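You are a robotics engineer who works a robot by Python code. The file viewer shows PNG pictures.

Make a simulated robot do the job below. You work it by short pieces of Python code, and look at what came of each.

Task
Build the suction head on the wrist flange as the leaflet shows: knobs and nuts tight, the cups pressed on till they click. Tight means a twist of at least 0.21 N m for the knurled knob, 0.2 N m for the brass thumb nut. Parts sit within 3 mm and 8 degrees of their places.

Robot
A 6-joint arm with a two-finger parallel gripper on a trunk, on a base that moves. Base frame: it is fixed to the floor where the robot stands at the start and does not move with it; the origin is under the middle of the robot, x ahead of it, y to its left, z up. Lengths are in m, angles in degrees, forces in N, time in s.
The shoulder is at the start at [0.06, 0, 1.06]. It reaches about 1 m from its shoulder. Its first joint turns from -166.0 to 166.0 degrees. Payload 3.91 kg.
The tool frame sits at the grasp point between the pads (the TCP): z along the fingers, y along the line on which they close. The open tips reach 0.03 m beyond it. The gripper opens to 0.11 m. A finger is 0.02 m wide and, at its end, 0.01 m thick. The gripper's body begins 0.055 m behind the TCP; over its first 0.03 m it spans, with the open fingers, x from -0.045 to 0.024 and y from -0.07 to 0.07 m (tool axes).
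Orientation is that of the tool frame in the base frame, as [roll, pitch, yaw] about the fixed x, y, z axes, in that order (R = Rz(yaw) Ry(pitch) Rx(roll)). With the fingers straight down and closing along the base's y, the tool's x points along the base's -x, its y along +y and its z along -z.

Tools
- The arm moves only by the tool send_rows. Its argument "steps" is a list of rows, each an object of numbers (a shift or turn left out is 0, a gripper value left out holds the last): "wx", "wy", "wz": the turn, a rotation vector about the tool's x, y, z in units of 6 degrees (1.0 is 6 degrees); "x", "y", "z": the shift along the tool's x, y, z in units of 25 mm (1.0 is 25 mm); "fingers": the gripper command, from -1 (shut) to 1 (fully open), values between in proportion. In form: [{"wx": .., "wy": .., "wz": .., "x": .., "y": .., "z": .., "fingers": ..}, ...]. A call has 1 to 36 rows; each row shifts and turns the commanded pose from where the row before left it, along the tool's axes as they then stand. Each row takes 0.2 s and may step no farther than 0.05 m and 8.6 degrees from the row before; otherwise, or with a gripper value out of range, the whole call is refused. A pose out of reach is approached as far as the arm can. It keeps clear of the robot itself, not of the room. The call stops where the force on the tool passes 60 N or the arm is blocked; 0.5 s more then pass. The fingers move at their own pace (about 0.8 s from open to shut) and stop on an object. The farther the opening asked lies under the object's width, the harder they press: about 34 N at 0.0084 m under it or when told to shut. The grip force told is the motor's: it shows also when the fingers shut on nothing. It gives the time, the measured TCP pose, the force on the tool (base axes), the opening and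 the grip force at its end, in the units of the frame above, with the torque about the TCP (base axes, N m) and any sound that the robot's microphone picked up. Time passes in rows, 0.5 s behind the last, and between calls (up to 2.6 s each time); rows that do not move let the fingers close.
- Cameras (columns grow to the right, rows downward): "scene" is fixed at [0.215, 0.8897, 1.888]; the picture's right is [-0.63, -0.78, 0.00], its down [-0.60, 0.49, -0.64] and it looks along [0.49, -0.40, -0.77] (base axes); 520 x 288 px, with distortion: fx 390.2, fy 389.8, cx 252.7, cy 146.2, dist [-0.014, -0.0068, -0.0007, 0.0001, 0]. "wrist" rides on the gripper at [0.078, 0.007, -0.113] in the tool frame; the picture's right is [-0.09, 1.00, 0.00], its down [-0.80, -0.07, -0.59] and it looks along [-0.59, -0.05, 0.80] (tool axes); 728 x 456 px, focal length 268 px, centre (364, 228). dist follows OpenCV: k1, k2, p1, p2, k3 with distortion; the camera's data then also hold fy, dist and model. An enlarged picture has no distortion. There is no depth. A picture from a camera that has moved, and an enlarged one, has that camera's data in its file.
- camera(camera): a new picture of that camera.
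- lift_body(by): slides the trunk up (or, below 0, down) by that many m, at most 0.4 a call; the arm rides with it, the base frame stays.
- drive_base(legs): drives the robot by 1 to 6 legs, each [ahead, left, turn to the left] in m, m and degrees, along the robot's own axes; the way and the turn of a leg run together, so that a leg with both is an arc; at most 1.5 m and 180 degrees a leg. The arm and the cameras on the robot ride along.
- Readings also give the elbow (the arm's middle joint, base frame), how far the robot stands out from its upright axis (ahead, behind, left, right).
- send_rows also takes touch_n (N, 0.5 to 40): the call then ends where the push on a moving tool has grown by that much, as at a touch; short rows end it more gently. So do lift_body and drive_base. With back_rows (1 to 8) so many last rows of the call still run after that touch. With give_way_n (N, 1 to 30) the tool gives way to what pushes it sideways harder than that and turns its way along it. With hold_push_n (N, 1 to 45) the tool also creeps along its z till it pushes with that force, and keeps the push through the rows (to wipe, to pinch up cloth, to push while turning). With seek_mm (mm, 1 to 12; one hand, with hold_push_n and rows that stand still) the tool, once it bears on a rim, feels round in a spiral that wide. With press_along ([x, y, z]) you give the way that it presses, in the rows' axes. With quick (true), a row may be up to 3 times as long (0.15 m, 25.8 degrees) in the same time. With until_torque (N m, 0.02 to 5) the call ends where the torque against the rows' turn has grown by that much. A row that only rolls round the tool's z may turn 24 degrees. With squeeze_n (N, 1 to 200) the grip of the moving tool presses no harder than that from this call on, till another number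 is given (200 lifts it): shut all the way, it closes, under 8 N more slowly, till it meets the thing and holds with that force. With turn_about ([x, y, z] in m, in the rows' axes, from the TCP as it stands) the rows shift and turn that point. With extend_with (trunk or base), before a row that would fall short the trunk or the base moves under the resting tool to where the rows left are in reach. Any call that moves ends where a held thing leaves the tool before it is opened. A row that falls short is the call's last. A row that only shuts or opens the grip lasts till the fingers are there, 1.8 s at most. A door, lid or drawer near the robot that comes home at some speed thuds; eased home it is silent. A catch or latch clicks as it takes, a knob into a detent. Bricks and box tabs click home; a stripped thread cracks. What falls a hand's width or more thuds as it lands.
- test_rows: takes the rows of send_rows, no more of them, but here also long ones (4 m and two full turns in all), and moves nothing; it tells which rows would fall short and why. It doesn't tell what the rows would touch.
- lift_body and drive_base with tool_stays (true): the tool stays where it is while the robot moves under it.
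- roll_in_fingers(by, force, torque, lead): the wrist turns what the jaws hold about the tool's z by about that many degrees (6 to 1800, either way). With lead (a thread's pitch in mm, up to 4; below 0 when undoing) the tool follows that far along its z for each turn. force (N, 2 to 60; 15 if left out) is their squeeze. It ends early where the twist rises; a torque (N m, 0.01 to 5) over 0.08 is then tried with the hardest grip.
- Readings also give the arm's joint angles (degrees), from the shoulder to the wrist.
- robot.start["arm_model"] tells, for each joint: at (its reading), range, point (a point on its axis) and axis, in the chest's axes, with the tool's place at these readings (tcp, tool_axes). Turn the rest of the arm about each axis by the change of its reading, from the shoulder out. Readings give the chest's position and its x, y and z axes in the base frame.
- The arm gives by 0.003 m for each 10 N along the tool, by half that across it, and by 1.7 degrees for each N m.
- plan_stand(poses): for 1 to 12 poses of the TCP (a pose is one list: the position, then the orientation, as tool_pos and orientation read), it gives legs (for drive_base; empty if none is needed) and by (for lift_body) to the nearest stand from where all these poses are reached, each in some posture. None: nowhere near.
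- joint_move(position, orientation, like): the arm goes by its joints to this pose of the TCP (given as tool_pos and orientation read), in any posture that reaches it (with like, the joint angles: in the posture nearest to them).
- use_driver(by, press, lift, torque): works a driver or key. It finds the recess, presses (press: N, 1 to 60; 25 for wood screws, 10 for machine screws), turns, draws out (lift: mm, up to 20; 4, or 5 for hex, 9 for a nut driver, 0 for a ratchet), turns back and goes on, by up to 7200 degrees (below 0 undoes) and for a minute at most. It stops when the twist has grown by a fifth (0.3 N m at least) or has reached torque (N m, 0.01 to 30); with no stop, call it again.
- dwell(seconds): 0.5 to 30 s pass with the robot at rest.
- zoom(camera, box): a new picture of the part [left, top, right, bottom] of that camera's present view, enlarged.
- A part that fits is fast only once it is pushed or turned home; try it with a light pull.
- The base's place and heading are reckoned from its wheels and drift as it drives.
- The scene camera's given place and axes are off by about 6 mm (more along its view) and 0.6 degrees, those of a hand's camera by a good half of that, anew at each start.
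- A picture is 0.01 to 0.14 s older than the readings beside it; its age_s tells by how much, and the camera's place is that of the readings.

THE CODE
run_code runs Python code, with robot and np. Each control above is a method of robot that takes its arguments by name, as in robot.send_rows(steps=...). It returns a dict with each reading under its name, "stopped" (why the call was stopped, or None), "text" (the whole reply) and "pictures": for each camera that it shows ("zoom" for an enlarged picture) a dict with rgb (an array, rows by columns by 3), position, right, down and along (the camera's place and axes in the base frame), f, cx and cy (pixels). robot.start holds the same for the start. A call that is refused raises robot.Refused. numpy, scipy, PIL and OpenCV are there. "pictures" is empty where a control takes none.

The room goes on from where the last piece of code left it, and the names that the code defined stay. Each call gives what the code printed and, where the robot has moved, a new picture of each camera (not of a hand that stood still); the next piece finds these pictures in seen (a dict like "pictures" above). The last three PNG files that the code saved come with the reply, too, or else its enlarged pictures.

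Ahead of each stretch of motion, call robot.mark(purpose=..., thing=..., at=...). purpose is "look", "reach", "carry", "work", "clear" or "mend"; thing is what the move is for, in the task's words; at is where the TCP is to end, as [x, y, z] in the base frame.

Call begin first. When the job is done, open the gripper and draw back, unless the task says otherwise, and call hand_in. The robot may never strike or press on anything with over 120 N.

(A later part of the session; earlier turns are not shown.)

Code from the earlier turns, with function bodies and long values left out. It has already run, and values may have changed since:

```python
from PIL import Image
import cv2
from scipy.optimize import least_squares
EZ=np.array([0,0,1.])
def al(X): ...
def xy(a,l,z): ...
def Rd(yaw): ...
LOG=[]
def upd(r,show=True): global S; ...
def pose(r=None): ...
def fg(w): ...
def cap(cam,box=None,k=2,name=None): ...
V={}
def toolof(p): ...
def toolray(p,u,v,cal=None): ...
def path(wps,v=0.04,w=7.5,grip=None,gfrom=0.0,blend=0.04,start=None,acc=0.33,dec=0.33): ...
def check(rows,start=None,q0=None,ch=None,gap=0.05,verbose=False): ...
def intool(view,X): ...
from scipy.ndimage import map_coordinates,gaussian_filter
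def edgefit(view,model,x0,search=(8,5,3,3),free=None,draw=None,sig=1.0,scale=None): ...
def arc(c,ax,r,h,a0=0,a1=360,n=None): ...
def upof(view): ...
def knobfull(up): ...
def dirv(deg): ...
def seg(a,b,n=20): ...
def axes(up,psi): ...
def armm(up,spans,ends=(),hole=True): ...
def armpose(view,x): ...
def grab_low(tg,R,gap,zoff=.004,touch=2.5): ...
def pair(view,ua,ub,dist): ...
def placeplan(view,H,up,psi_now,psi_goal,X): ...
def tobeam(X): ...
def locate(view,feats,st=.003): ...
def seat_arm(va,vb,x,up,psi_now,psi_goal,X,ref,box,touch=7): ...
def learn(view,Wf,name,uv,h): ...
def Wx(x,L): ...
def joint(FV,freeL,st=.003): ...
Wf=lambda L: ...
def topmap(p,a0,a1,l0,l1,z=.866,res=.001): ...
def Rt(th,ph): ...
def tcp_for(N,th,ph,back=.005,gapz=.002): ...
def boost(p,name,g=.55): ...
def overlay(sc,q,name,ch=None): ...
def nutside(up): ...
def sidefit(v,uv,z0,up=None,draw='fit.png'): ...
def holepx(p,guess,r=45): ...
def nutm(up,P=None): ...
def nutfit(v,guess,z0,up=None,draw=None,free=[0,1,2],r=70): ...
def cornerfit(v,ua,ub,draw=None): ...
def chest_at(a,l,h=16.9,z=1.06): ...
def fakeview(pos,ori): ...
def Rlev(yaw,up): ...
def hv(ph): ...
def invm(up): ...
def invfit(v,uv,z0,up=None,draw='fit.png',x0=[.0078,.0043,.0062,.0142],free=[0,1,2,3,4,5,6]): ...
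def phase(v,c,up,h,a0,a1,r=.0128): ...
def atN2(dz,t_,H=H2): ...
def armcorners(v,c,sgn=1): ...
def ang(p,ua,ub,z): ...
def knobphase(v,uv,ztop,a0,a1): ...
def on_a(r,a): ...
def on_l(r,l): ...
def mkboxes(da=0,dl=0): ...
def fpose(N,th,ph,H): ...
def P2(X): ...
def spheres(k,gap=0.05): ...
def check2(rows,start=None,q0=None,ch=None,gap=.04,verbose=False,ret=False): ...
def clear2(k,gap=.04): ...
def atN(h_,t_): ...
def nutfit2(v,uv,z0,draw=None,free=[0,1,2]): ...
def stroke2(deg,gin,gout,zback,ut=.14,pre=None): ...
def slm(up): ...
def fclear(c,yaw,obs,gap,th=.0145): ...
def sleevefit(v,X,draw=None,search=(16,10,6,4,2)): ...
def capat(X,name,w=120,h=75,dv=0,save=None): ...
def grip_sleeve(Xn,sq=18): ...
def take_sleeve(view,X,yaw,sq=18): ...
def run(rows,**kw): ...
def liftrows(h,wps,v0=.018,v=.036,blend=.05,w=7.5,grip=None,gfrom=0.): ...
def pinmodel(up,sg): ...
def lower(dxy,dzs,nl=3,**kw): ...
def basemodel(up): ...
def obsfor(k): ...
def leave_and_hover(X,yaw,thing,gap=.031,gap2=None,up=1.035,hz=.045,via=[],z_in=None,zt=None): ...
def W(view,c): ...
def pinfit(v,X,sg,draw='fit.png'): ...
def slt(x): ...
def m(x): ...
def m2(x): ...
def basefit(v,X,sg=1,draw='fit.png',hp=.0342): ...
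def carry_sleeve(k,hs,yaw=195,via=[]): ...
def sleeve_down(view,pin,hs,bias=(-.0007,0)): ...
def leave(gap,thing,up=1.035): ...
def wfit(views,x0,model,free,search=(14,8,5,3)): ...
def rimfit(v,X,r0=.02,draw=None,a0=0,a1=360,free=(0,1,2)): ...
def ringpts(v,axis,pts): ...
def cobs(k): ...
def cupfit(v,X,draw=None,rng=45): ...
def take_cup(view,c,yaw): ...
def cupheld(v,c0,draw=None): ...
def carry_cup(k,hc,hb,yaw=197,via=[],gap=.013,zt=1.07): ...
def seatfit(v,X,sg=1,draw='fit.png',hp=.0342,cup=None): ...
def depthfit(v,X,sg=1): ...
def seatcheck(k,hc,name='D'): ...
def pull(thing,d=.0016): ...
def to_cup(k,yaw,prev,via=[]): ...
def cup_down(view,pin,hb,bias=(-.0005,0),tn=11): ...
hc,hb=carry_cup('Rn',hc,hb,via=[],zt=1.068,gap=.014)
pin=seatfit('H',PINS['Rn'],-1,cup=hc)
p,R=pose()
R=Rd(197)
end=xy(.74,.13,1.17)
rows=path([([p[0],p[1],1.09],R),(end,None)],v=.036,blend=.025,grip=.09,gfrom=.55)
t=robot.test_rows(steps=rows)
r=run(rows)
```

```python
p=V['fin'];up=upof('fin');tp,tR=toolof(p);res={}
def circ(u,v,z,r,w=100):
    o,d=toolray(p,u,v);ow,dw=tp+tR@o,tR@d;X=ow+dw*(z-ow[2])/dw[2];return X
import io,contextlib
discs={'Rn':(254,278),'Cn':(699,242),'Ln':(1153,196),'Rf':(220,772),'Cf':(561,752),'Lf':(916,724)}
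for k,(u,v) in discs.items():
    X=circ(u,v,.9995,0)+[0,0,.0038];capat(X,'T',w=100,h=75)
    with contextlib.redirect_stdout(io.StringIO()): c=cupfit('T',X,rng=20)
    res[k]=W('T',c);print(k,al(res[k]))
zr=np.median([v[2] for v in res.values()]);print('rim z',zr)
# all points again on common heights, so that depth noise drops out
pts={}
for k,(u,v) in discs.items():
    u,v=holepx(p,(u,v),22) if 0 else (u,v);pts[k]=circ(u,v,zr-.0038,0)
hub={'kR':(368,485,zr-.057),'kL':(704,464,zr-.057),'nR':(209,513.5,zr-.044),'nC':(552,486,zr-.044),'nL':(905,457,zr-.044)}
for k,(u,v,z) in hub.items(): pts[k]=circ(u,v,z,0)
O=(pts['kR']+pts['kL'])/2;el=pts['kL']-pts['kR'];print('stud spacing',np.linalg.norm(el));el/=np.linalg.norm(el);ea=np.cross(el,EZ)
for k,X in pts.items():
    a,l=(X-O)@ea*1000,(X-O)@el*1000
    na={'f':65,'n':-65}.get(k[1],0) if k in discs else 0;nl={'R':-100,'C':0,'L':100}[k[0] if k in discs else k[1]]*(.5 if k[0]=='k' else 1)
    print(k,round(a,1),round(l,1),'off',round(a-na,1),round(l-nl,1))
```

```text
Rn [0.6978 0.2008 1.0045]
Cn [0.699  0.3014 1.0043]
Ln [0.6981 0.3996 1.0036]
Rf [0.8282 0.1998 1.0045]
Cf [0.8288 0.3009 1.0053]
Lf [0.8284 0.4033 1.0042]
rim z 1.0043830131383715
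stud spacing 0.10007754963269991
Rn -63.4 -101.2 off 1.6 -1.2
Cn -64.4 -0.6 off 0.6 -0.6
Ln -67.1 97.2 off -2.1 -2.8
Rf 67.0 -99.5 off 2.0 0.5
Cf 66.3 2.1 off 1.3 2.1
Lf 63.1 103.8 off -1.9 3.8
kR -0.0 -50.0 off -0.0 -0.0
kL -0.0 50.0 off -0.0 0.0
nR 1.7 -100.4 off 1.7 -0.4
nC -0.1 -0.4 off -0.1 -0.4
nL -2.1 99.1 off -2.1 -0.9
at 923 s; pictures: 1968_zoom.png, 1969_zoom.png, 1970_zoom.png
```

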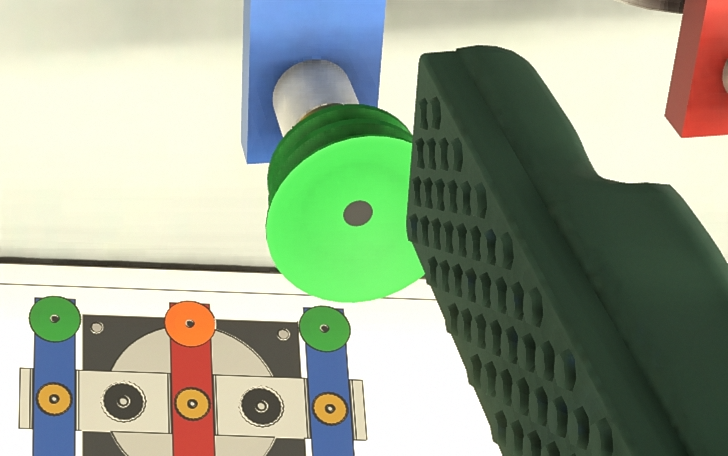

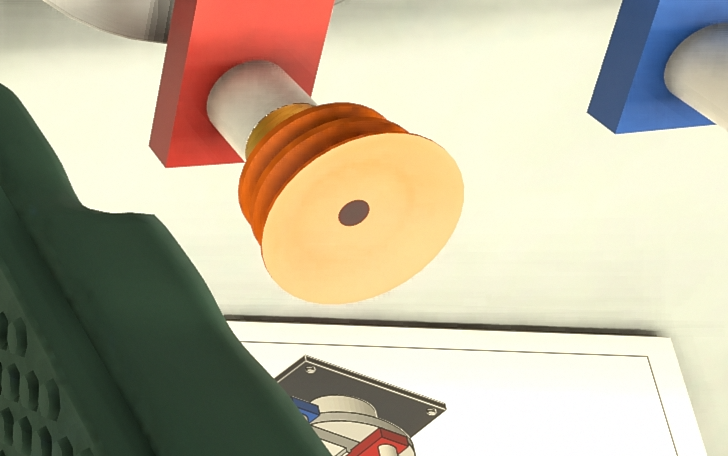

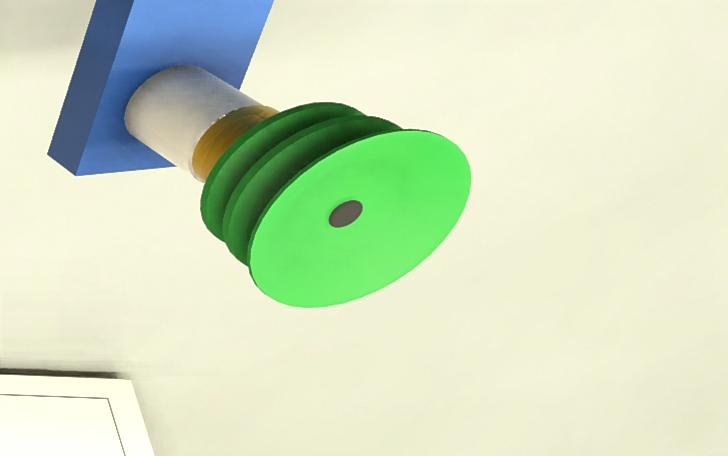

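```python
print([(k,v.get('cam'),v['rgb'].shape[:2],al(v['pose'][0]).round(2).tolist() if 'pose' in v else None) for k,v in V.items() if isinstance(v,dict) and 'rgb' in v])
V['m1']=cap('wrist',[390,85,510,160],6,'m1.png');V['m2']=cap('wrist',[500,75,620,150],6,'m2.png')
V['m3']=cap('wrist',[400,30,560,175],6,'m3.png')
```

```text
[('a', 'wrist', (1360, 1712), [0.77, -0.27, 1.22]), ('b', 'wrist', (912, 1456), [0.73, -0.18, 1.15]), ('b4', 'wrist', (1040, 1840), [0.73, -0.18, 1.15]), ('bf', 'wrist', (780, 1740), [0.73, -0.18, 1.15]), ('c', 'wrist', (810, 1680), [0.73, -0.18, 0.96]), ('c6', 'wrist', (1560, 960), [0.73, -0.18, 0.96]), ('d', 'wrist', (1080, 1080), [0.73, -0.18, 0.89]), ('d2', 'wrist', (1200, 1040), [0.73, -0.18, 0.89]), ('e', 'wrist', (1080, 1480), [0.72, -0.05, 1.0]), ('e2', 'scene', (750, 900), [0.72, -0.05, 1.0]), ('f', 'wrist', (1080, 1080), [0.73, -0.18, 0.89]), ('g', 'wrist', (1080, 1080), [0.73, -0.18, 0.91]), ('h', 'wrist', (1080, 1480), [0.7, 0.32, 1.02]), ('h6', 'wrist', (1140, 600), [0.7, 0.32, 1.02]), ('i', 'wrist', (600, 720), [0.76, 0.31, 0.98]), ('j', 'wrist', (1080, 1080), [0.76, 0.31, 0.95]), ('arm', 'scene', (1250, 1200), [0.76, 0.31, 0.95]), ('k', 'wrist', (1100, 1600), [1.18, -0.08, 0.95]), ('k2', 'wrist', (1200, 990), [1.18, -0.08, 0.95]), ('l', 'wrist', (780, 840), [1.19, -0.08, 0.89]), ('m', 'wrist', (1560, 1080), [0.76, 0.26, 1.01]), ('n', 'wrist', (960, 840), [0.76, 0.26, 0.98]), ('o', 'wrist', (1560, 1140), [0.76, 0.26, 0.97]), ('p', 'wrist', (1040, 1280), [0.76, 0.26, 0.97]), ('q', 'wrist', (1040, 760), [0.76, 0.26, 0.97]), ('r', 'wrist', (1040, 760), [0.76, 0.26, 0.97]), ('s', 'wrist', (1040, 760), [0.77, 0.24, 0.97]), ('t', 'wrist', (780, 1494), [0.77, 0.24, 0.97]), ('ts', 'scene', (900, 900), [0.77, 0.24, 0.97]), ('t2', 'scene',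 (325, 520), [0.77, 0.24, 0.97]), ('u', 'wrist', (1040, 1400), [0.7, 0.21, 0.97]), ('v', 'wrist', (1300, 1350), [0.76, 0.26, 0.99]), ('w', 'wrist', (780, 840), [0.76, 0.26, 0.96]), ('x', 'wrist', (780, 840), [0.76, 0.26, 0.96]), ('y', 'wrist', (1100, 1600), [1.15, -0.03, 0.94]), ('z', 'wrist', (780, 840), [1.15, -0.01, 0.89]), ('A', 'wrist', (660, 720), [0.76, 0.21, 1.02]), ('B', 'wrist', (912, 1456), [1.16, -0.09, 0.97]), ('C', 'wrist', (450, 720), [1.15, -0.12, 0.9]), ('D', 'wrist', (450, 720), [0.7, 0.2, 1.01]), ('E', 'wrist', (912, 1456), [1.2, 0.55, 0.96]), ('Es', 'scene', (640, 720), [0.76, 0.36, 0.97]), ('Es2', 'scene', (520, 480), [0.76, 0.36, 0.97]), ('Es3', 'scene', (400, 650), [0.76, 0.36, 0.97]), ('F', 'wrist', (660, 720), [0.76, 0.41, 1.02]), ('G', 'wrist', (450, 720), [1.09, 0.6, 0.97]), ('H', 'wrist', (450, 720), [0.69, 0.2, 1.03]), ('I', 'wrist', (450, 720), [0.9, 0.72, 0.89]), ('Is', 'scene', (490, 700), [0.8, 0.31, 0.96]), ('J', 'wrist', (680, 1040), [0.74, 0.4, 0.97]), ('K', 'wrist', (450, 720), [0.76, 0.4, 0.98]), ('L', 'wrist', (840, 1800), [0.73, 0.2, 1.0]), ('M', 'wrist', (750, 720), [0.76, 0.29, 1.05]), ('N', 'wrist', (920, 1912), [0.73, 0.21, 0.96]), ('Ns', 'scene', (660, 720), [0.73, 0.21, 0.98]), ('O', 'wrist', (1350, 1350), [0.95, 0.55, 0.95]), ('P', 'wrist', (540, 720), [0.98, -0.21, 0.91]), ('Q', 'wrist', (920, 1800), [0.73, 0.41, 0.99]), ('R', 'wrist', (920, 1800), [0.72, 0.41, 0.96]), ('S', 'wrist', (450, 720), [1.11, -0.26, 0.94]), ('Ss', 'scene', (900, 900), [1.11, -0.26, 0.94]), ('S1', 'wrist', (660, 720), [1.11, -0.26, 0.89]), ('Aw', 'wrist', (660, 960), [0.76, 0.21, 1.02]), ('B2', 'wrist', (900, 1080), [1.19, -0.07, 0.95]), ('B3', 'wrist', (450, 720), [1.19, -0.07, 0.95]), ('B4', 'wrist', (450, 720), [1.2, 0.09, 0.9]), ('B5', 'wrist',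 (660, 720), [1.21, 0.16, 0.88]), ('B6', 'wrist', (450, 720), [1.21, 0.17, 0.88]), ('B7', 'wrist', (450, 720), [1.21, 0.17, 0.88]), ('B8', 'wrist', (450, 720), [1.2, 0.07, 0.89]), ('B9', 'wrist', (450, 720), [1.15, -0.14, 0.88]), ('C1', 'wrist', (450, 720), [1.15, -0.12, 0.89]), ('A1', 'wrist', (660, 720), [0.77, 0.21, 0.99]), ('A1w', 'wrist', (510, 1140), [0.77, 0.21, 0.99]), ('A2w', 'wrist', (510, 1140), [0.76, 0.21, 0.98]), ('A2', 'wrist', (450, 720), [0.76, 0.21, 0.98]), ('A3', 'wrist', (450, 720), [0.76, 0.21, 0.98]), ('A4', 'wrist', (450, 720), [0.76, 0.21, 0.98]), ('A5', 'wrist', (450, 720), [0.76, 0.21, 0.98]), ('A6', 'wrist', (450, 720), [0.76, 0.21, 0.98]), ('A6w', 'wrist', (510, 1140), [0.76, 0.21, 0.98]), ('A7w', 'wrist', (510, 1140), [0.76, 0.21, 0.97]), ('A7', 'wrist', (450, 720), [0.76, 0.21, 0.97]), ('E1', 'wrist', (450, 720), [1.23, 0.49, 0.91]), ('E2', 'wrist', (450, 720), [1.23, 0.5, 0.89]), ('E3', 'wrist', (450, 720), [1.23, 0.5, 0.89]), ('Fw', 'wrist', (510, 960), [0.76, 0.41, 1.02]), ('H1', 'wrist', (450, 720), [1.17, 0.61, 0.88]), ('H2', 'wrist', (540, 720), [0.69, 0.2, 1.03]), ('H3', 'wrist', (450, 720), [0.89, 0.74, 0.89]), ('H4', 'wrist', (450, 720), [0.91, 0.7, 0.89]), ('H5', 'wrist', (450, 720), [0.91, 0.7, 0.89]), ('H6', 'wrist', (450, 720), [0.89, 0.74, 0.89]), ('H7', 'wrist', (450, 720), [0.9, 0.74, 0.88]), ('H8', 'wrist', (450, 720), [0.91, 0.71, 0.89]), ('I1', 'wrist', (450, 720), [0.91, 0.72, 0.89]), ('F1w', 'wrist', (510, 1140), [0.76, 0.41, 0.99]), ('F1', 'wrist', (450, 720), [0.76, 0.41, 0.99]), ('F2w', 'wrist', (510, 1140), [0.76, 0.41, 0.98]), ('F2', 'wrist', (450, 720), [0.76, 0.41, 0.98]), ('F3', 'wrist', (450, 720), [0.76, 0.4, 0.98]), ('F4', 'wrist', (450, 720), [0.76, 0.4, 0.98]), ('J1', 'wrist', (720, 900), [0.74, 0.4, 0.98]),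 ('J2', 'wrist', (540, 660), [0.74, 0.4, 0.98]), ('J3', 'wrist', (450, 720), [0.74, 0.4, 0.98]), ('Kw', 'wrist', (510, 1140), [0.76, 0.4, 0.98]), ('U', 'wrist', (600, 1456), [0.44, -0.24, 0.86]), ('U1', 'wrist', (540, 720), [0.44, -0.24, 0.86]), ('U2', 'wrist', (880, 720), [0.44, -0.24, 0.86]), ('U3', 'wrist', (800, 840), [0.44, -0.24, 0.86]), ('U4', 'wrist', (800, 832), [0.44, -0.24, 0.86]), ('W', 'wrist', (912, 1456), [0.57, -0.19, 0.14]), ('X', 'wrist', (912, 1456), [1.13, -0.05, 0.14]), ('X1', 'wrist', (480, 720), [1.13, -0.05, 0.14]), ('Y', 'wrist', (450, 720), [1.14, -0.28, 0.03]), ('Y1', 'wrist', (450, 720), [1.19, -0.38, 0.02]), ('Y2', 'wrist', (450, 720), [1.19, -0.39, 0.02]), ('Y3', 'wrist', (450, 720), [1.15, -0.01, 0.03]), ('Y4', 'wrist', (450, 720), [1.18, -0.05, 0.03]), ('Y5', 'wrist', (450, 720), [1.18, -0.01, 0.03]), ('Y6', 'wrist', (450, 720), [1.18, -0.01, 0.02]), ('Z', 'wrist', (450, 720), [1.18, -0.03, 0.04]), ('Z1', 'wrist', (450, 720), [1.17, -0.04, 0.03]), ('Z2', 'wrist', (450, 720), [1.17, -0.04, 0.12]), ('Z3', 'wrist', (450, 720), [0.33, 0.3, 1.05]), ('Mw', 'wrist', (600, 960), [0.76, 0.29, 1.05]), ('M1w', 'wrist', (510, 1140), [0.76, 0.3, 0.99]), ('M1', 'wrist', (450, 720), [0.76, 0.3, 0.99]), ('M2w', 'wrist', (510, 1140), [0.76, 0.3, 0.98]), ('M2', 'wrist', (450, 720), [0.76, 0.3, 0.98]), ('M3', 'wrist', (450, 720), [0.76, 0.3, 0.98]), ('M4', 'wrist', (450, 720), [0.76, 0.3, 0.98]), ('M5w', 'wrist', (510, 1140), [0.76, 0.3, 0.98]), ('M5', 'wrist', (450, 720), [0.76, 0.3, 0.98]), ('T', 'wrist', (450, 600), [0.74, 0.13, 1.17]), ('T1', 'wrist', (450, 720), [0.82, -0.02, 0.96]), ('P1', 'wrist', (540, 720), [0.97, -0.21, 0.91]), ('w0', 'wrist', (912, 1456), [0.82, -0.02, 0.9]), ('s0', 'scene', (630, 750), [0.91, -0.21, 0.96]), ('Hw', 'wrist', (800,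 1712), [0.83, 0.2, 1.04]), ('D2', 'wrist', (540, 720), [0.7, 0.2, 1.01]), ('cupview', 'wrist', (660, 1200), [0.86, -0.1, 0.95]), ('cA', 'wrist', (510, 720), [0.86, -0.06, 0.95]), ('cB', 'wrist', (510, 720), [0.86, -0.06, 0.95]), ('cC', 'wrist', (510, 990), [0.86, -0.06, 0.95]), ('cA2', 'wrist', (600, 720), [0.86, -0.06, 0.9]), ('cB2', 'wrist', (600, 720), [0.86, -0.06, 0.9]), ('cC2', 'wrist', (510, 660), [0.86, -0.06, 0.9]), ('cD', 'wrist', (600, 720), [0.9, -0.05, 0.95]), ('cE', 'wrist', (480, 690), [0.9, -0.05, 0.95]), ('cF', 'wrist', (600, 600), [0.9, -0.05, 0.95]), ('cD2', 'wrist', (720, 930), [0.9, -0.04, 0.9]), ('cE2', 'wrist', (570, 780), [0.9, -0.04, 0.9]), ('sc1', 'scene', (450, 540), [0.96, -0.06, 0.9]), ('leaf', 'scene', (390, 450), [0.7, 0.2, 0.98]), ('cS', 'wrist', (630, 720), [0.7, 0.2, 0.98]), ('fin0', 'wrist', (1300, 1340), [0.7, 0.2, 1.01]), ('s1', 'scene', (1050, 1200), [0.74, 0.13, 1.17]), ('fin', 'wrist', (960, 1432), [0.74, 0.13, 1.17])]
at 923 s; pictures: m1.png, m2.png, m3.png
```

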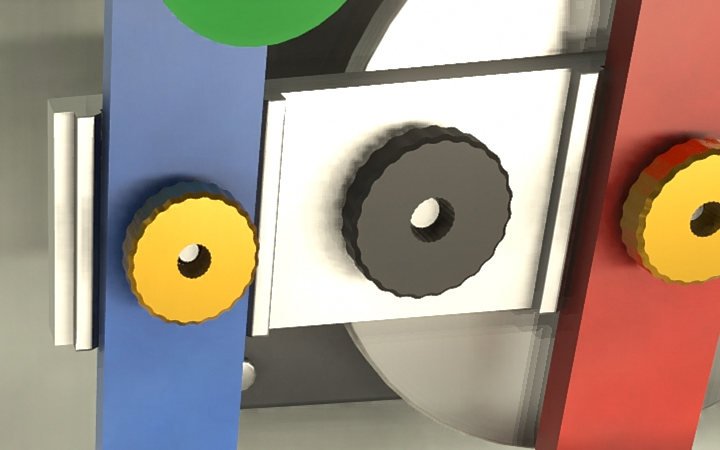

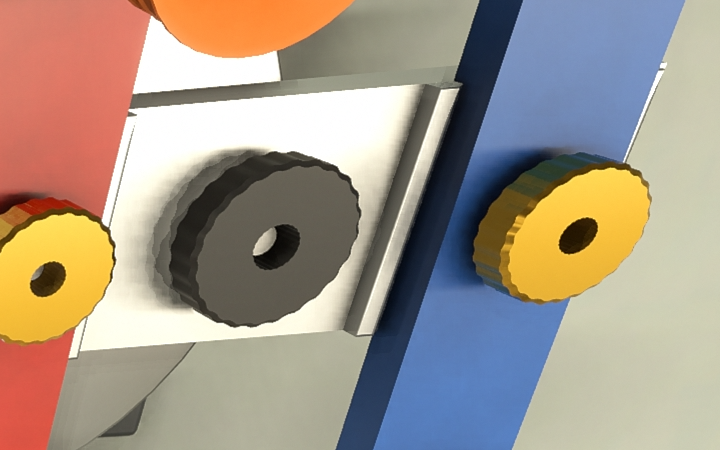

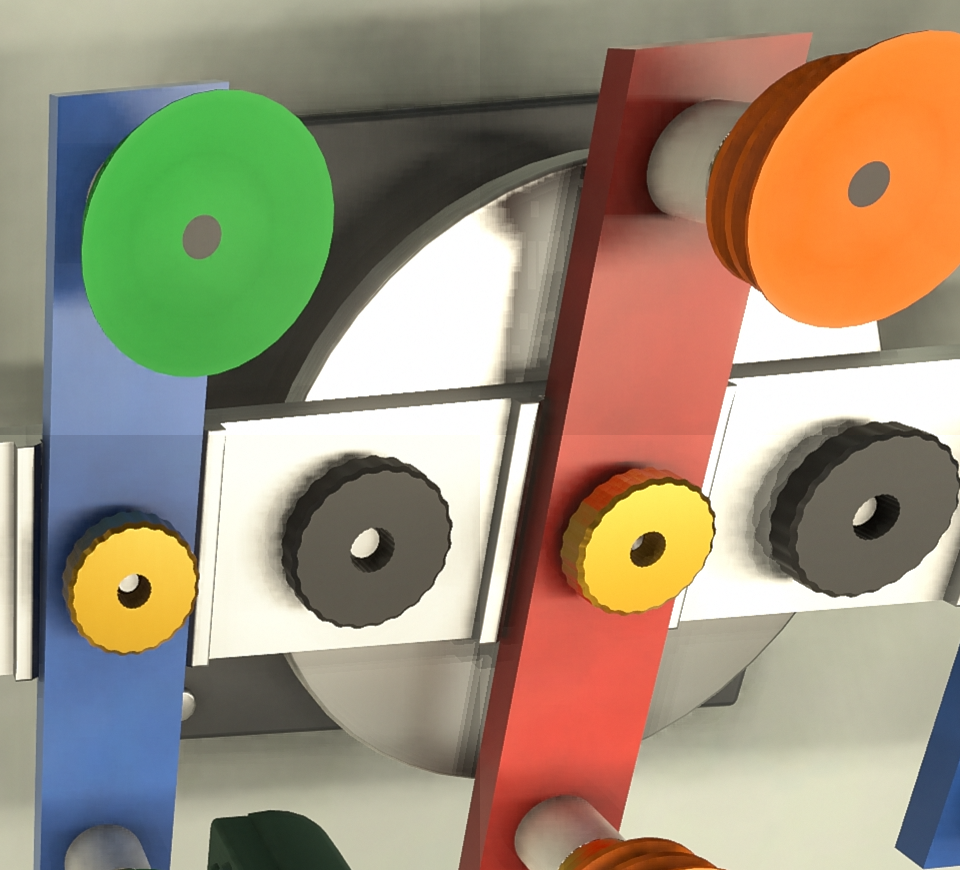

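```python
def linepts(v,segs,z,sr=4):
    p=V[v];im=np.log(p['rgb'].astype(float)+25);im=np.stack([gaussian_filter(im[...,c],1.) for c in range(3)],-1);tp,tR=toolof(p);out=[]
    for a,b in segs:
        a=np.array(a,float);b=np.array(b,float);n=(b-a)[::-1]*[1,-1];n/=np.linalg.norm(n)
        for t in np.linspace(0,1,max(5,int(np.linalg.norm(b-a)/6))):
            ts=np.arange(-sr,sr+.01,.25);Q=a+(b-a)*t+ts[:,None]*n
            w=np.stack([map_coordinates(im[...,c],[Q[:,1],Q[:,0]],order=1) for c in range(3)],-1);g=np.linalg.norm(w[4:]-w[:-4],axis=1);q=Q[2:-2][g.argmax()]
            o,d=toolray(p,*q);o,d=tp+tR@o,tR@d;out.append(al(o+d*(z-o[2])/d[2])[:2])
    return np.array(out)
def ldir(P,ax):
    t,s=(P[:,1],-P[:,0]) if ax=='l' else (P[:,0],P[:,1])
    r=least_squares(lambda y:(y[0]*(t-t.mean())+y[1]-s)*1000,[0,s.mean()],loss='soft_l1',f_scale=.1)
    return round(np.degrees(r.x[0]),2),round(abs(r.x[1]),4),round(np.median(abs(r.fun)),3)
print('plate far',ldir(linepts('m3',[((192,737),(328,729)),((708,707),(733,705))],.868),'l'))
print('beam near',ldir(linepts('m3',[((232,423),(505,398)),((745,384),(955,365))],.931),'l'))
print('beam far',ldir(linepts('m3',[((215,658),(285,653)),((690,620),(940,601))],.931),'l'))
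print('R arm',ldir(linepts('fin',[((256,385),(252,460)),((243,575),(235,690))],.944),'a'))
print('C arm',ldir(linepts('fin',[((618,335),(609,372)),((562,560),(537,670))],.944),'a'))
print('L arm',ldir(linepts('fin',[((999,245),(935,405)),((895,510),(848,630))],.944,6),'a'))
for v in ['m3','Hw','Mw','M5w','Fw','Aw','Kw','L','Q','R','N']:
    Image.fromarray(V[v]['rgb']).save('v_%s.png'%v)
ims=[cv2.resize(V[v]['rgb'],None,fx=600/V[v]['rgb'].shape[1],fy=600/V[v]['rgb'].shape[1]) for v in ['Aw','Fw','Mw','L','Q','R','N','v','u']]
Hh=420;ims=[np.pad(i[:Hh],((0,max(0,Hh-i.shape[0])),(0,0),(0,0)))[:,:600] for i in ims]
Image.fromarray(np.concatenate([np.concatenate(ims[i:i+3],1) for i in (0,3,6)],0)).save('sheet.png')
```

```text
plate far (np.float64(-0.86), np.float64(0.8321), np.float64(0.055))
beam near (np.float64(-0.25), np.float64(0.7399), np.float64(0.084))
beam far (np.float64(0.08), np.float64(0.788), np.float64(0.048))
R arm (np.float64(-1.17), np.float64(0.2155), np.float64(0.139))
C arm (np.float64(0.02), np.float64(0.3163), np.float64(0.057))
L arm (np.float64(1.8), np.float64(0.4158), np.float64(0.071))
at 923 s; pictures: v_R.png, v_N.png, sheet.png
```

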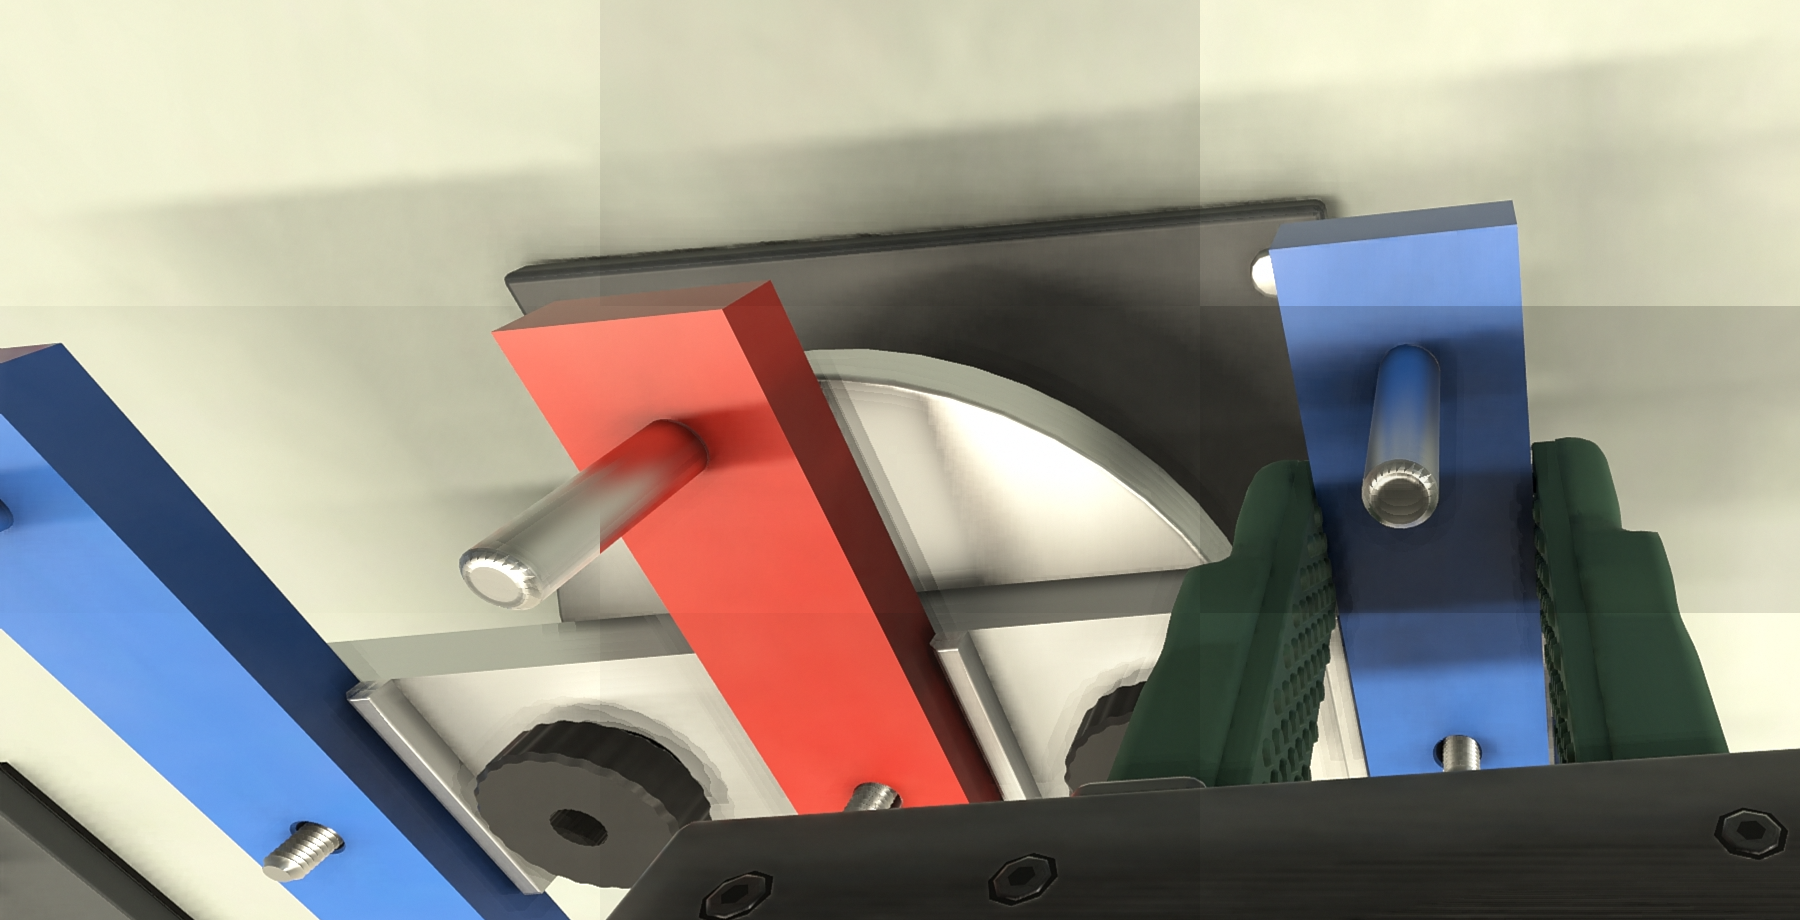

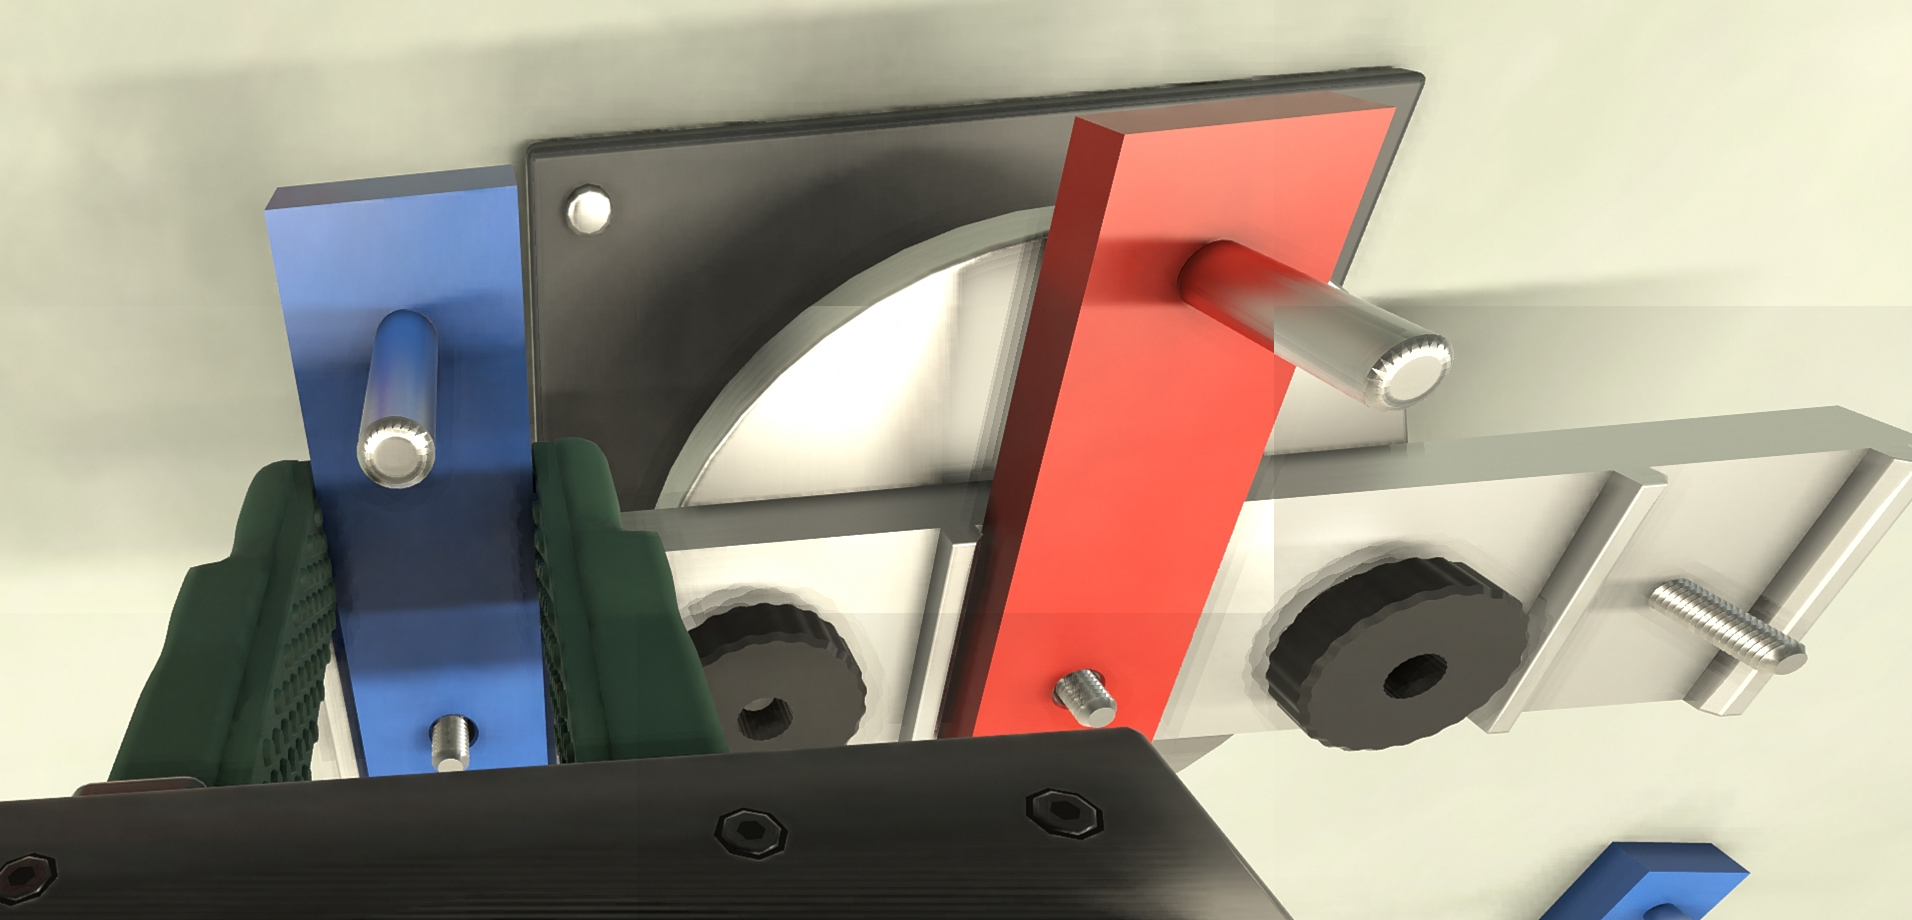

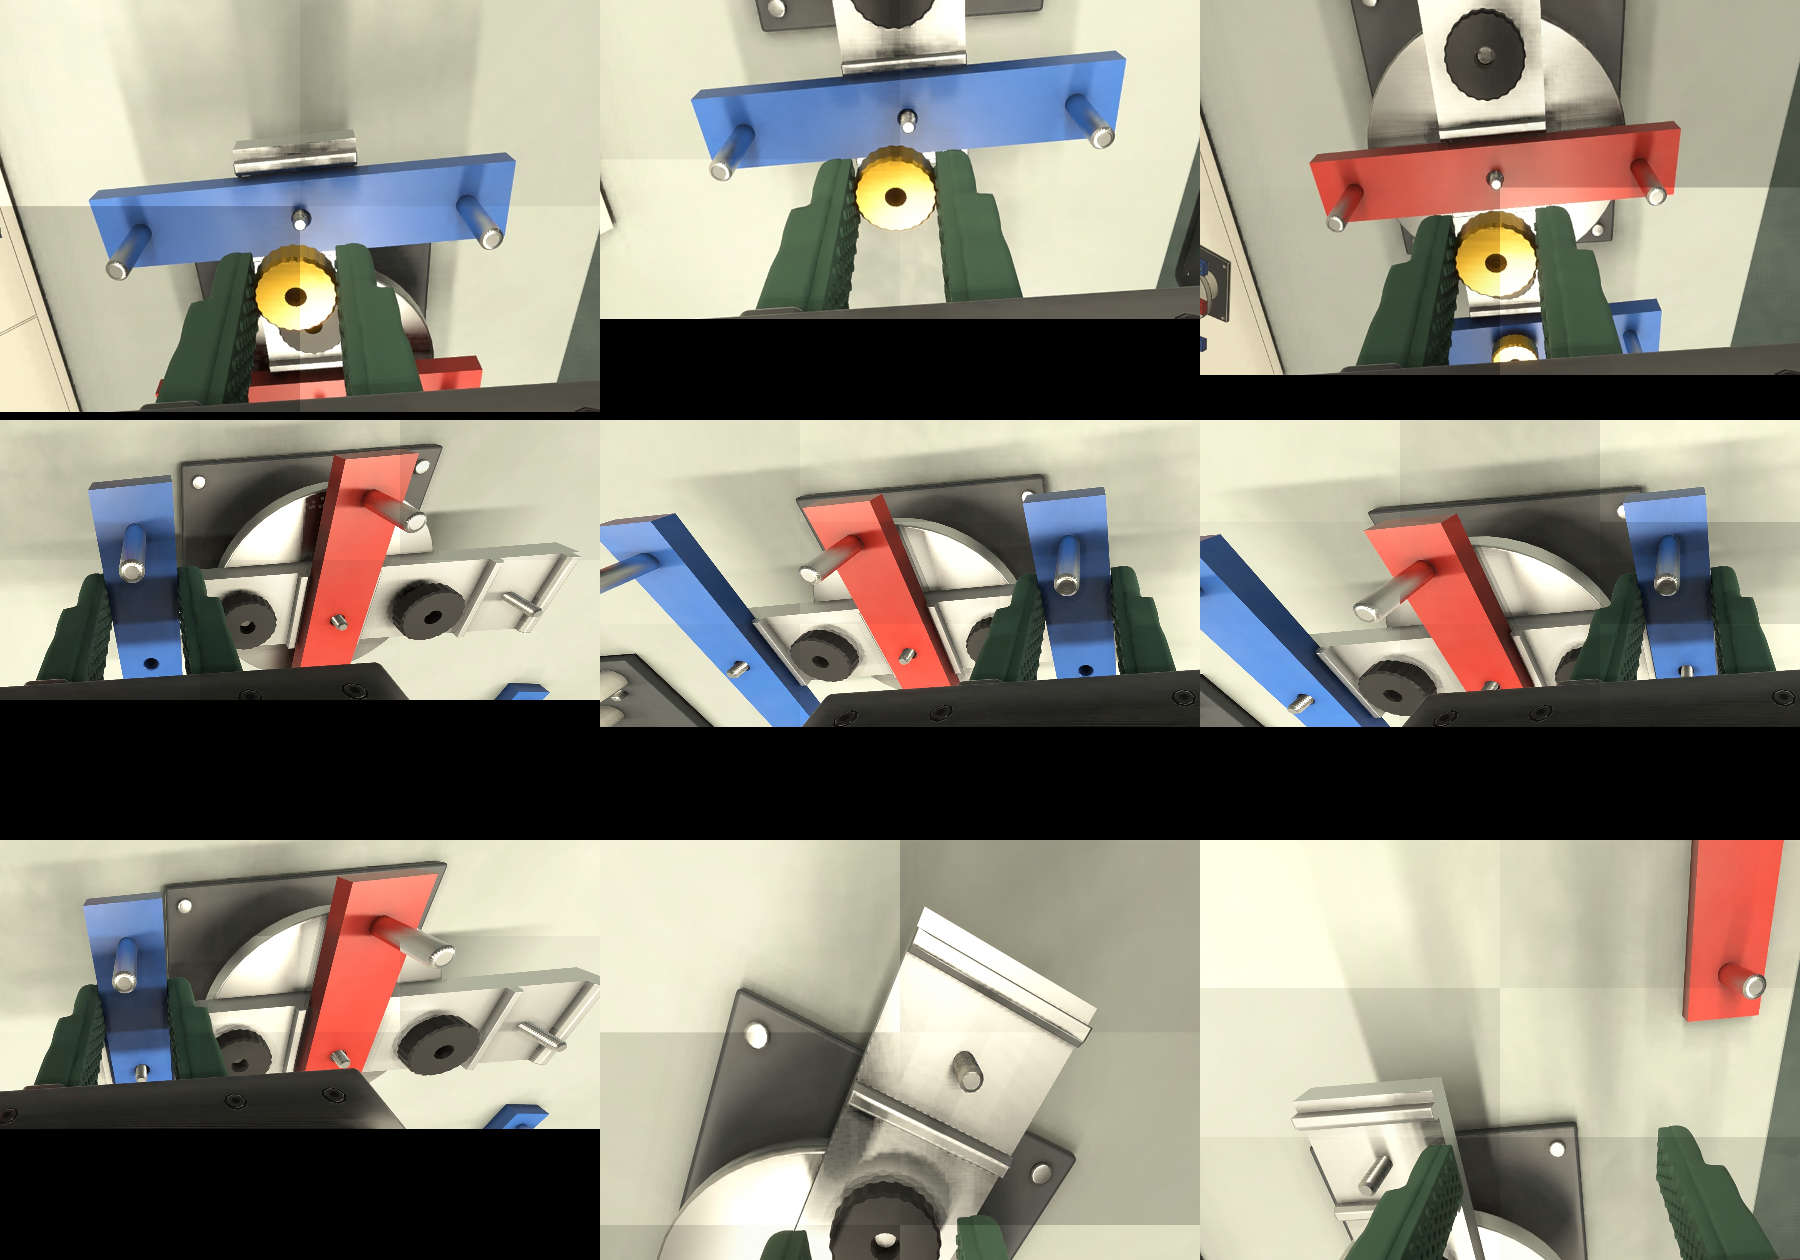

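```python
print('N plate near',ldir(linepts('N',[((560,156),(1065,114))],.868,3),'l'),ldir(linepts('N',[((560,140),(1380,68))],.862,4),'l'))
print('N beam top',ldir(linepts('N',[((675,548.5),(930,528.5)),((1285,497),(1600,472))],.931),'l'))
print('N beam bottom',ldir(linepts('N',[((630,511),(980,480)),((1430,442),(1825,407))],.919),'l'))
print('Hw plate far',ldir(linepts('Hw',[((325,486),(535,464)),((865,429),(940,421))],.868,4),'l'))
print('Hw beam far',ldir(linepts('Hw',[((330,345),(440,330)),((1000,257),(1220,227))],.931,5),'l'))
print('Hw R',ldir(linepts('Hw',[((123,400),(168,665))],.944,5),'a'),ldir(linepts('Hw',[((288,365),(312,655))],.944,5),'a'))
print('Hw C',ldir(linepts('Hw',[((880,290),(830,535))],.944,5),'a'))
print('Hw L',ldir(linepts('Hw',[((1540,145),(1405,440))],.944,6),'a'))
for k,(u,v) in {'kR':(368,485),'kL':(704,464)}.items():
    X=circ(u,v,.947,0);capat(X,'T',w=60,h=45);up=upof('T')
    x=edgefit('T',lambda x:[arc(x[:3],up,x[3],0,0,360),arc(x[:3],up,x[4],0,0,360)],[*intool('T',X),.004,.0155],search=(8,5,3),free=[0,1,3,4],draw='k_%s.png'%k);print(k,al(W('T',x[:3])))
```

```text
N plate near (np.float64(-0.45), np.float64(0.6955), np.float64(0.031)) (np.float64(-0.48), np.float64(0.6939), np.float64(0.181))
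N beam top (np.float64(0.4), np.float64(0.7412), np.float64(0.04))
N beam bottom (np.float64(0.41), np.float64(0.74), np.float64(0.044))
Hw plate far (np.float64(-0.79), np.float64(0.8304), np.float64(0.047))
Hw beam far (np.float64(0.17), np.float64(0.7861), np.float64(0.036))
Hw R (np.float64(-0.28), np.float64(0.1854), np.float64(0.027)) (np.float64(-0.59), np.float64(0.2151), np.float64(0.041))
Hw C (np.float64(0.08), np.float64(0.3158), np.float64(0.029))
Hw L (np.float64(1.8), np.float64(0.4158), np.float64(0.031))
fit [-0.0248  0.1226  0.2269  0.0043  0.0154] sd [0. 0. 0. 0.] n 173 / 182 med 0.7
kR [0.763 0.251 0.947]
fit [-0.0269  0.2226  0.2262  0.0043  0.0152] sd [0. 0. 0. 0.] n 177 / 182 med 0.47
kL [0.7645 0.3511 0.947 ]
at 923 s; pictures: k_kR.png, k_kL.png
```

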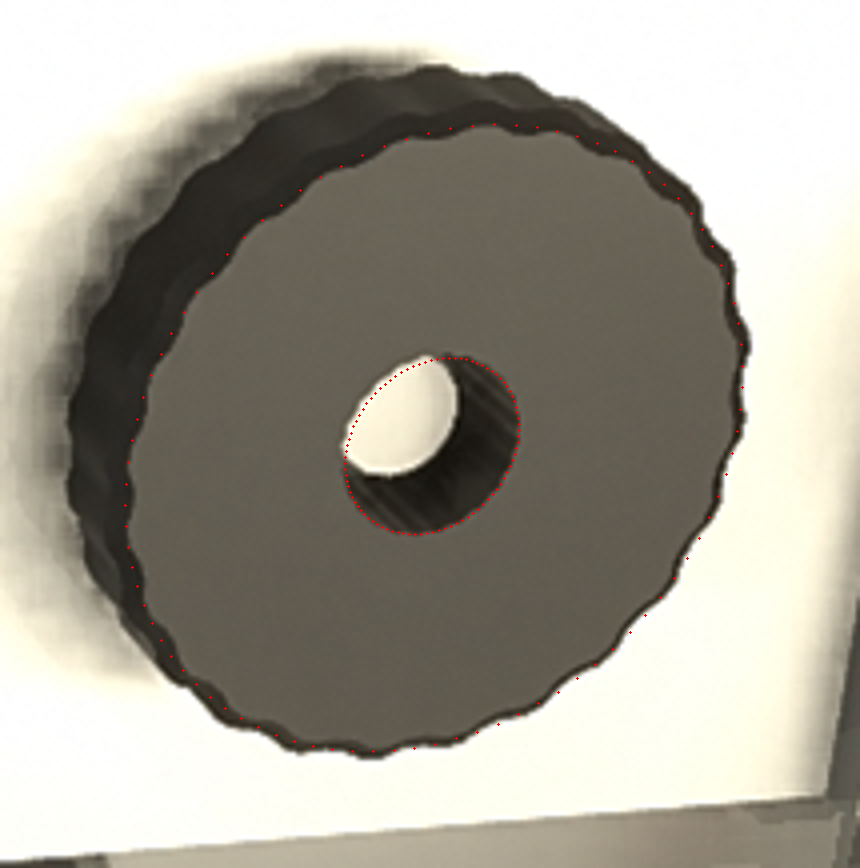

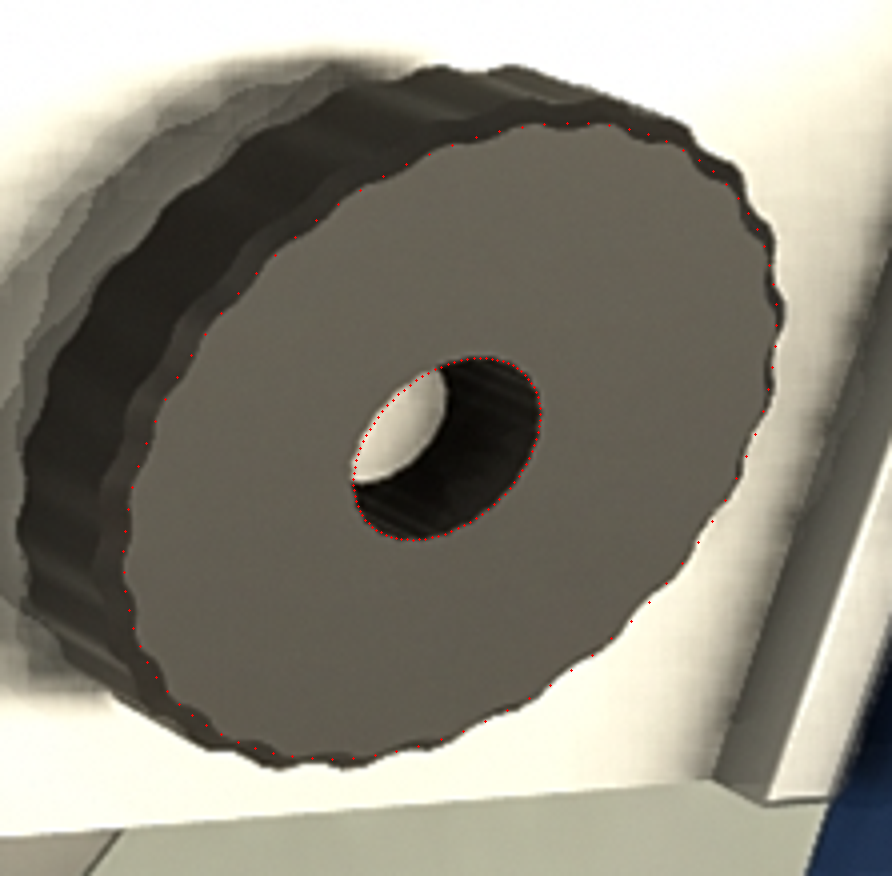

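```python
import types
names=[k for k,v in globals().items() if isinstance(v,types.FunctionType)]
print(names)
for r in LOG:
    q=al(r['tool_pos'])
    if abs(q[0]-.762)<.012 and q[2]<1.0 and r['t']>250 and r['t']<700 and abs(r['ft_torque'][2])>.1:
        print(r['t'],q.round(4),r['orientation'],r['wrist_force'],r['ft_torque'],r['finger_gap'],r['finger_force'],(r['stopped'] or '')[:60])
```

```text
['Z', 'Zs', 'mosaic', 'ray', 'proj', 'onz', 'tri', 'pr', 'm', 'fk', 'least_squares', 'al', 'xy', 'Rd', 'ik', 'upd', 'pose', 'fg', 'mkrows', 'path', 'go', 'drive_to', 'cap', 'blob', 'camM', 'toolof', 'fix', 'ob', 'toolray', 'fkw', 'getob', 'BA', 'mdir', 'scenefit', 'sray', 'vcam', 'show', 'tproj', 'circ', 'scam', 'frames', 'skel', 'chest', 'L3', 'box3', 'leafpts', 'spheres', 'clear', 'ikw', 'check', 'rel', 'aim', 'knobh', 'twist', 'beamfit', 'intool', 'Bm', 'tilt', 'Rt', 'map_coordinates', 'gaussian_filter', 'edgefit', 'arc', 'upof', 'knobm', 'Pm', 'f', 'ortho', 'track', 'wrow', 'spin', 'rolls', 'knobfull', 'stroke', 'studdepth', 'prof', 'snug', 'dirv', 'ang', 'seg', 'axes', 'armm', 'armpose', 'grab_low', 'brentq', 'pair', 'placeplan', 'tobeam', 'locate', 'Wf', 'seat_arm', 'learn', 'WL_', 'Wf2', 'Wx', 'joint', 'nutfit', 'topmap', 'm2', 'tcp_for', 'boost', 'nutside', 'overlay', 'sidefit', 'holepx', 'nutm', 'cornerfit', 'chest_at', 'fakeview', 'Rlev', 'hv', 'invm', 'invfit', 'phase', 'atN', 'atN2', 'armcorners', 'knobphase', 'on_a', 'on_l', 'mkboxes', 'clear2', 'fpose', 'P2', 'check2', 'nutfit2', 'stroke2', 'slm', 'fclear', 'sleevefit', 'capat', 'take_sleeve', 'grip_sleeve', 'run', 'liftrows', 'pinmodel', 'lower', 'sleeve_down', 'basemodel', 'obsfor', 'leave_and_hover', 'W', 'pinfit', 'carry_sleeve', 'basefit', 'slt', 'leave', 'wfit', 'rimfit', 'ringpts', 'cobs', 'cupfit', 'cupheld',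 'take_cup', 'carry_cup', 'seatfit', 'cup_down', 'depthfit', 'seatcheck', 'pull', 'to_cup', 'linepts', 'ldir']
272.9 [0.7633 0.3584 0.9685] [179.9, 0.1, -48.9] [1.5, -1.5, 1.5] [0.06, -0.03, -0.13] 0.0307 34.3 stopped in row 3: the torque grew by the amount asked; the c
273.5 [0.7633 0.3585 0.9685] [179.9, -0.1, -50.9] [1.7, -2.1, -0.5] [0.02, -0.06, 0.17] 0.0307 34.7 
273.9 [0.7633 0.3585 0.9685] [179.9, -0.1, -53.1] [1.0, -2.6, 0.8] [0.03, 0.01, 0.19] 0.0307 34.1 
274.3 [0.7633 0.3586 0.9685] [179.9, -0.2, -55.7] [1.1, -2.0, 0.1] [0.06, -0.15, 0.26] 0.0307 33.7 
274.8 [0.7633 0.3587 0.9685] [179.8, -0.1, -58.5] [0.9, -2.4, 0.2] [-0.04, -0.06, 0.28] 0.0307 34.1 
275.2 [0.7633 0.3586 0.9684] [-179.8, 0.0, -60.7] [-0.5, -0.8, 1.7] [0.05, -0.01, 0.26] 0.0307 33.7 
275.7 [0.7633 0.3586 0.9684] [180.0, -0.1, -63.3] [-0.3, 0.5, 0.1] [0.01, -0.01, 0.26] 0.0302 34.3 
276.9 [0.7632 0.3572 0.9687] [179.8, 0.2, -68.2] [-2.0, -0.4, -0.4] [0.01, -0.02, 0.26] 0.0303 34.2 
277.3 [0.763  0.3573 0.9687] [179.7, 0.1, -70.7] [0.9, -1.3, -0.4] [0.02, -0.05, 0.32] 0.0302 33.3 
429.3 [0.7645 0.2084 0.9749] [-179.9, 0.0, 122.4] [1.8, -0.3, 2.4] [-0.06, 0.05, -0.16] 0.0244 19.7 stopped in row 15: the torque grew by the amount asked; the 
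429.8 [0.7645 0.2084 0.9749] [-180.0, 0.3, 122.6] [2.8, 0.5, 1.2] [-0.05, 0.04, -0.18] 0.0241 33.1 
430.4 [0.7644 0.2085 0.9749] [180.0, 0.3, 120.8] [1.0, 0.0, 1.3] [0.01, -0.01, 0.19] 0.0241 33.1 
430.8 [0.7644 0.2086 0.9749] [-180.0, 0.3, 118.5] [1.1, 0.1, 1.6] [0.02, -0.03, 0.24] 0.0241 33.2 
431.4 [0.7644 0.2086 0.9749] [-180.0, 0.1, 116.0] [0.7, 0.0, 1.5] [0.0, -0.09, 0.24] 0.0241 33.3 
431.8 [0.7645 0.2087 0.9749] [179.9, 0.1, 113.4] [1.2, 0.4, 1.5] [-0.03, -0.02, 0.27] 0.0241 33.3 
432.3 [0.7645 0.2088 0.9749] [-180.0, 0.1, 111.0] [1.3, 2.1, 1.9] [0.04, -0.04, 0.31] 0.0242 33.2 
547.6 [0.7601 0.4031 0.9774] [-179.8, -0.1, 67.8] [-1.9, -0.5, 0.6] [0.01, -0.02, 0.21] 0.0244 33.1 
548.1 [0.7602 0.4032 0.9774] [-179.8, 0.0, 64.9] [-0.5, -1.8, 0.1] [-0.02, -0.03, 0.2] 0.0244 33.5 
548.7 [0.7602 0.4032 0.9774] [-179.8, 0.0, 61.4] [-1.9, 0.1, -0.4] [-0.01, 0.02, 0.26] 0.0244 33.1 
549.2 [0.7602 0.4032 0.9774] [-179.8, 0.0, 58.8] [2.6, 0.5, -0.3] [0.02, -0.02, 0.23] 0.0244 33.0 
549.8 [0.76   0.4031 0.9774] [-179.8, -0.1, 55.8] [-0.3, 2.2, -0.6] [0.02, 0.0, 0.29] 0.0245 33.6 
550.3 [0.76   0.4032 0.9774] [-179.8, 0.1, 52.6] [-1.5, -0.3, -0.2] [0.02, 0.02, 0.35] 0.0245 33.6 
684.8 [0.761  0.2995 0.9782] [-179.8, 0.0, 113.7] [-0.4, -0.4, 0.7] [-0.01, 0.13, -0.12] 0.0247 18.6 stopped in row 22: the torque grew by the amount asked; the 
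686.3 [0.7609 0.2995 0.9782] [-179.8, 0.0, 111.2] [4.1, -0.9, 0.1] [0.02, -0.01, 0.11] 0.024 33.5 
686.9 [0.7609 0.2998 0.9782] [-179.8, 0.4, 108.2] [3.7, -3.2, -0.4] [-0.03, -0.05, 0.18] 0.024 32.7 
687.4 [0.7608 0.2998 0.9782] [180.0, 0.2, 105.2] [2.2, -1.9, 0.0] [0.03, -0.11, 0.23] 0.024 33.2 
687.9 [0.7607 0.2999 0.9782] [180.0, 0.5, 102.6] [1.0, -1.9, 0.2] [-0.05, 0.01, 0.26] 0.024 33.3 
688.3 [0.7608 0.3    0.9782] [-180.0, 0.5, 99.5] [0.8, -1.2, 0.1] [-0.03, -0.01, 0.26] 0.0241 33.0 
688.7 [0.7606 0.2999 0.9782] [179.8, 0.2, 96.5] [3.1, -0.8, 0.0] [0.04, 0.09, 0.32] 0.0241 32.9
at 923 s; pictures: none, as the robot has not moved
```

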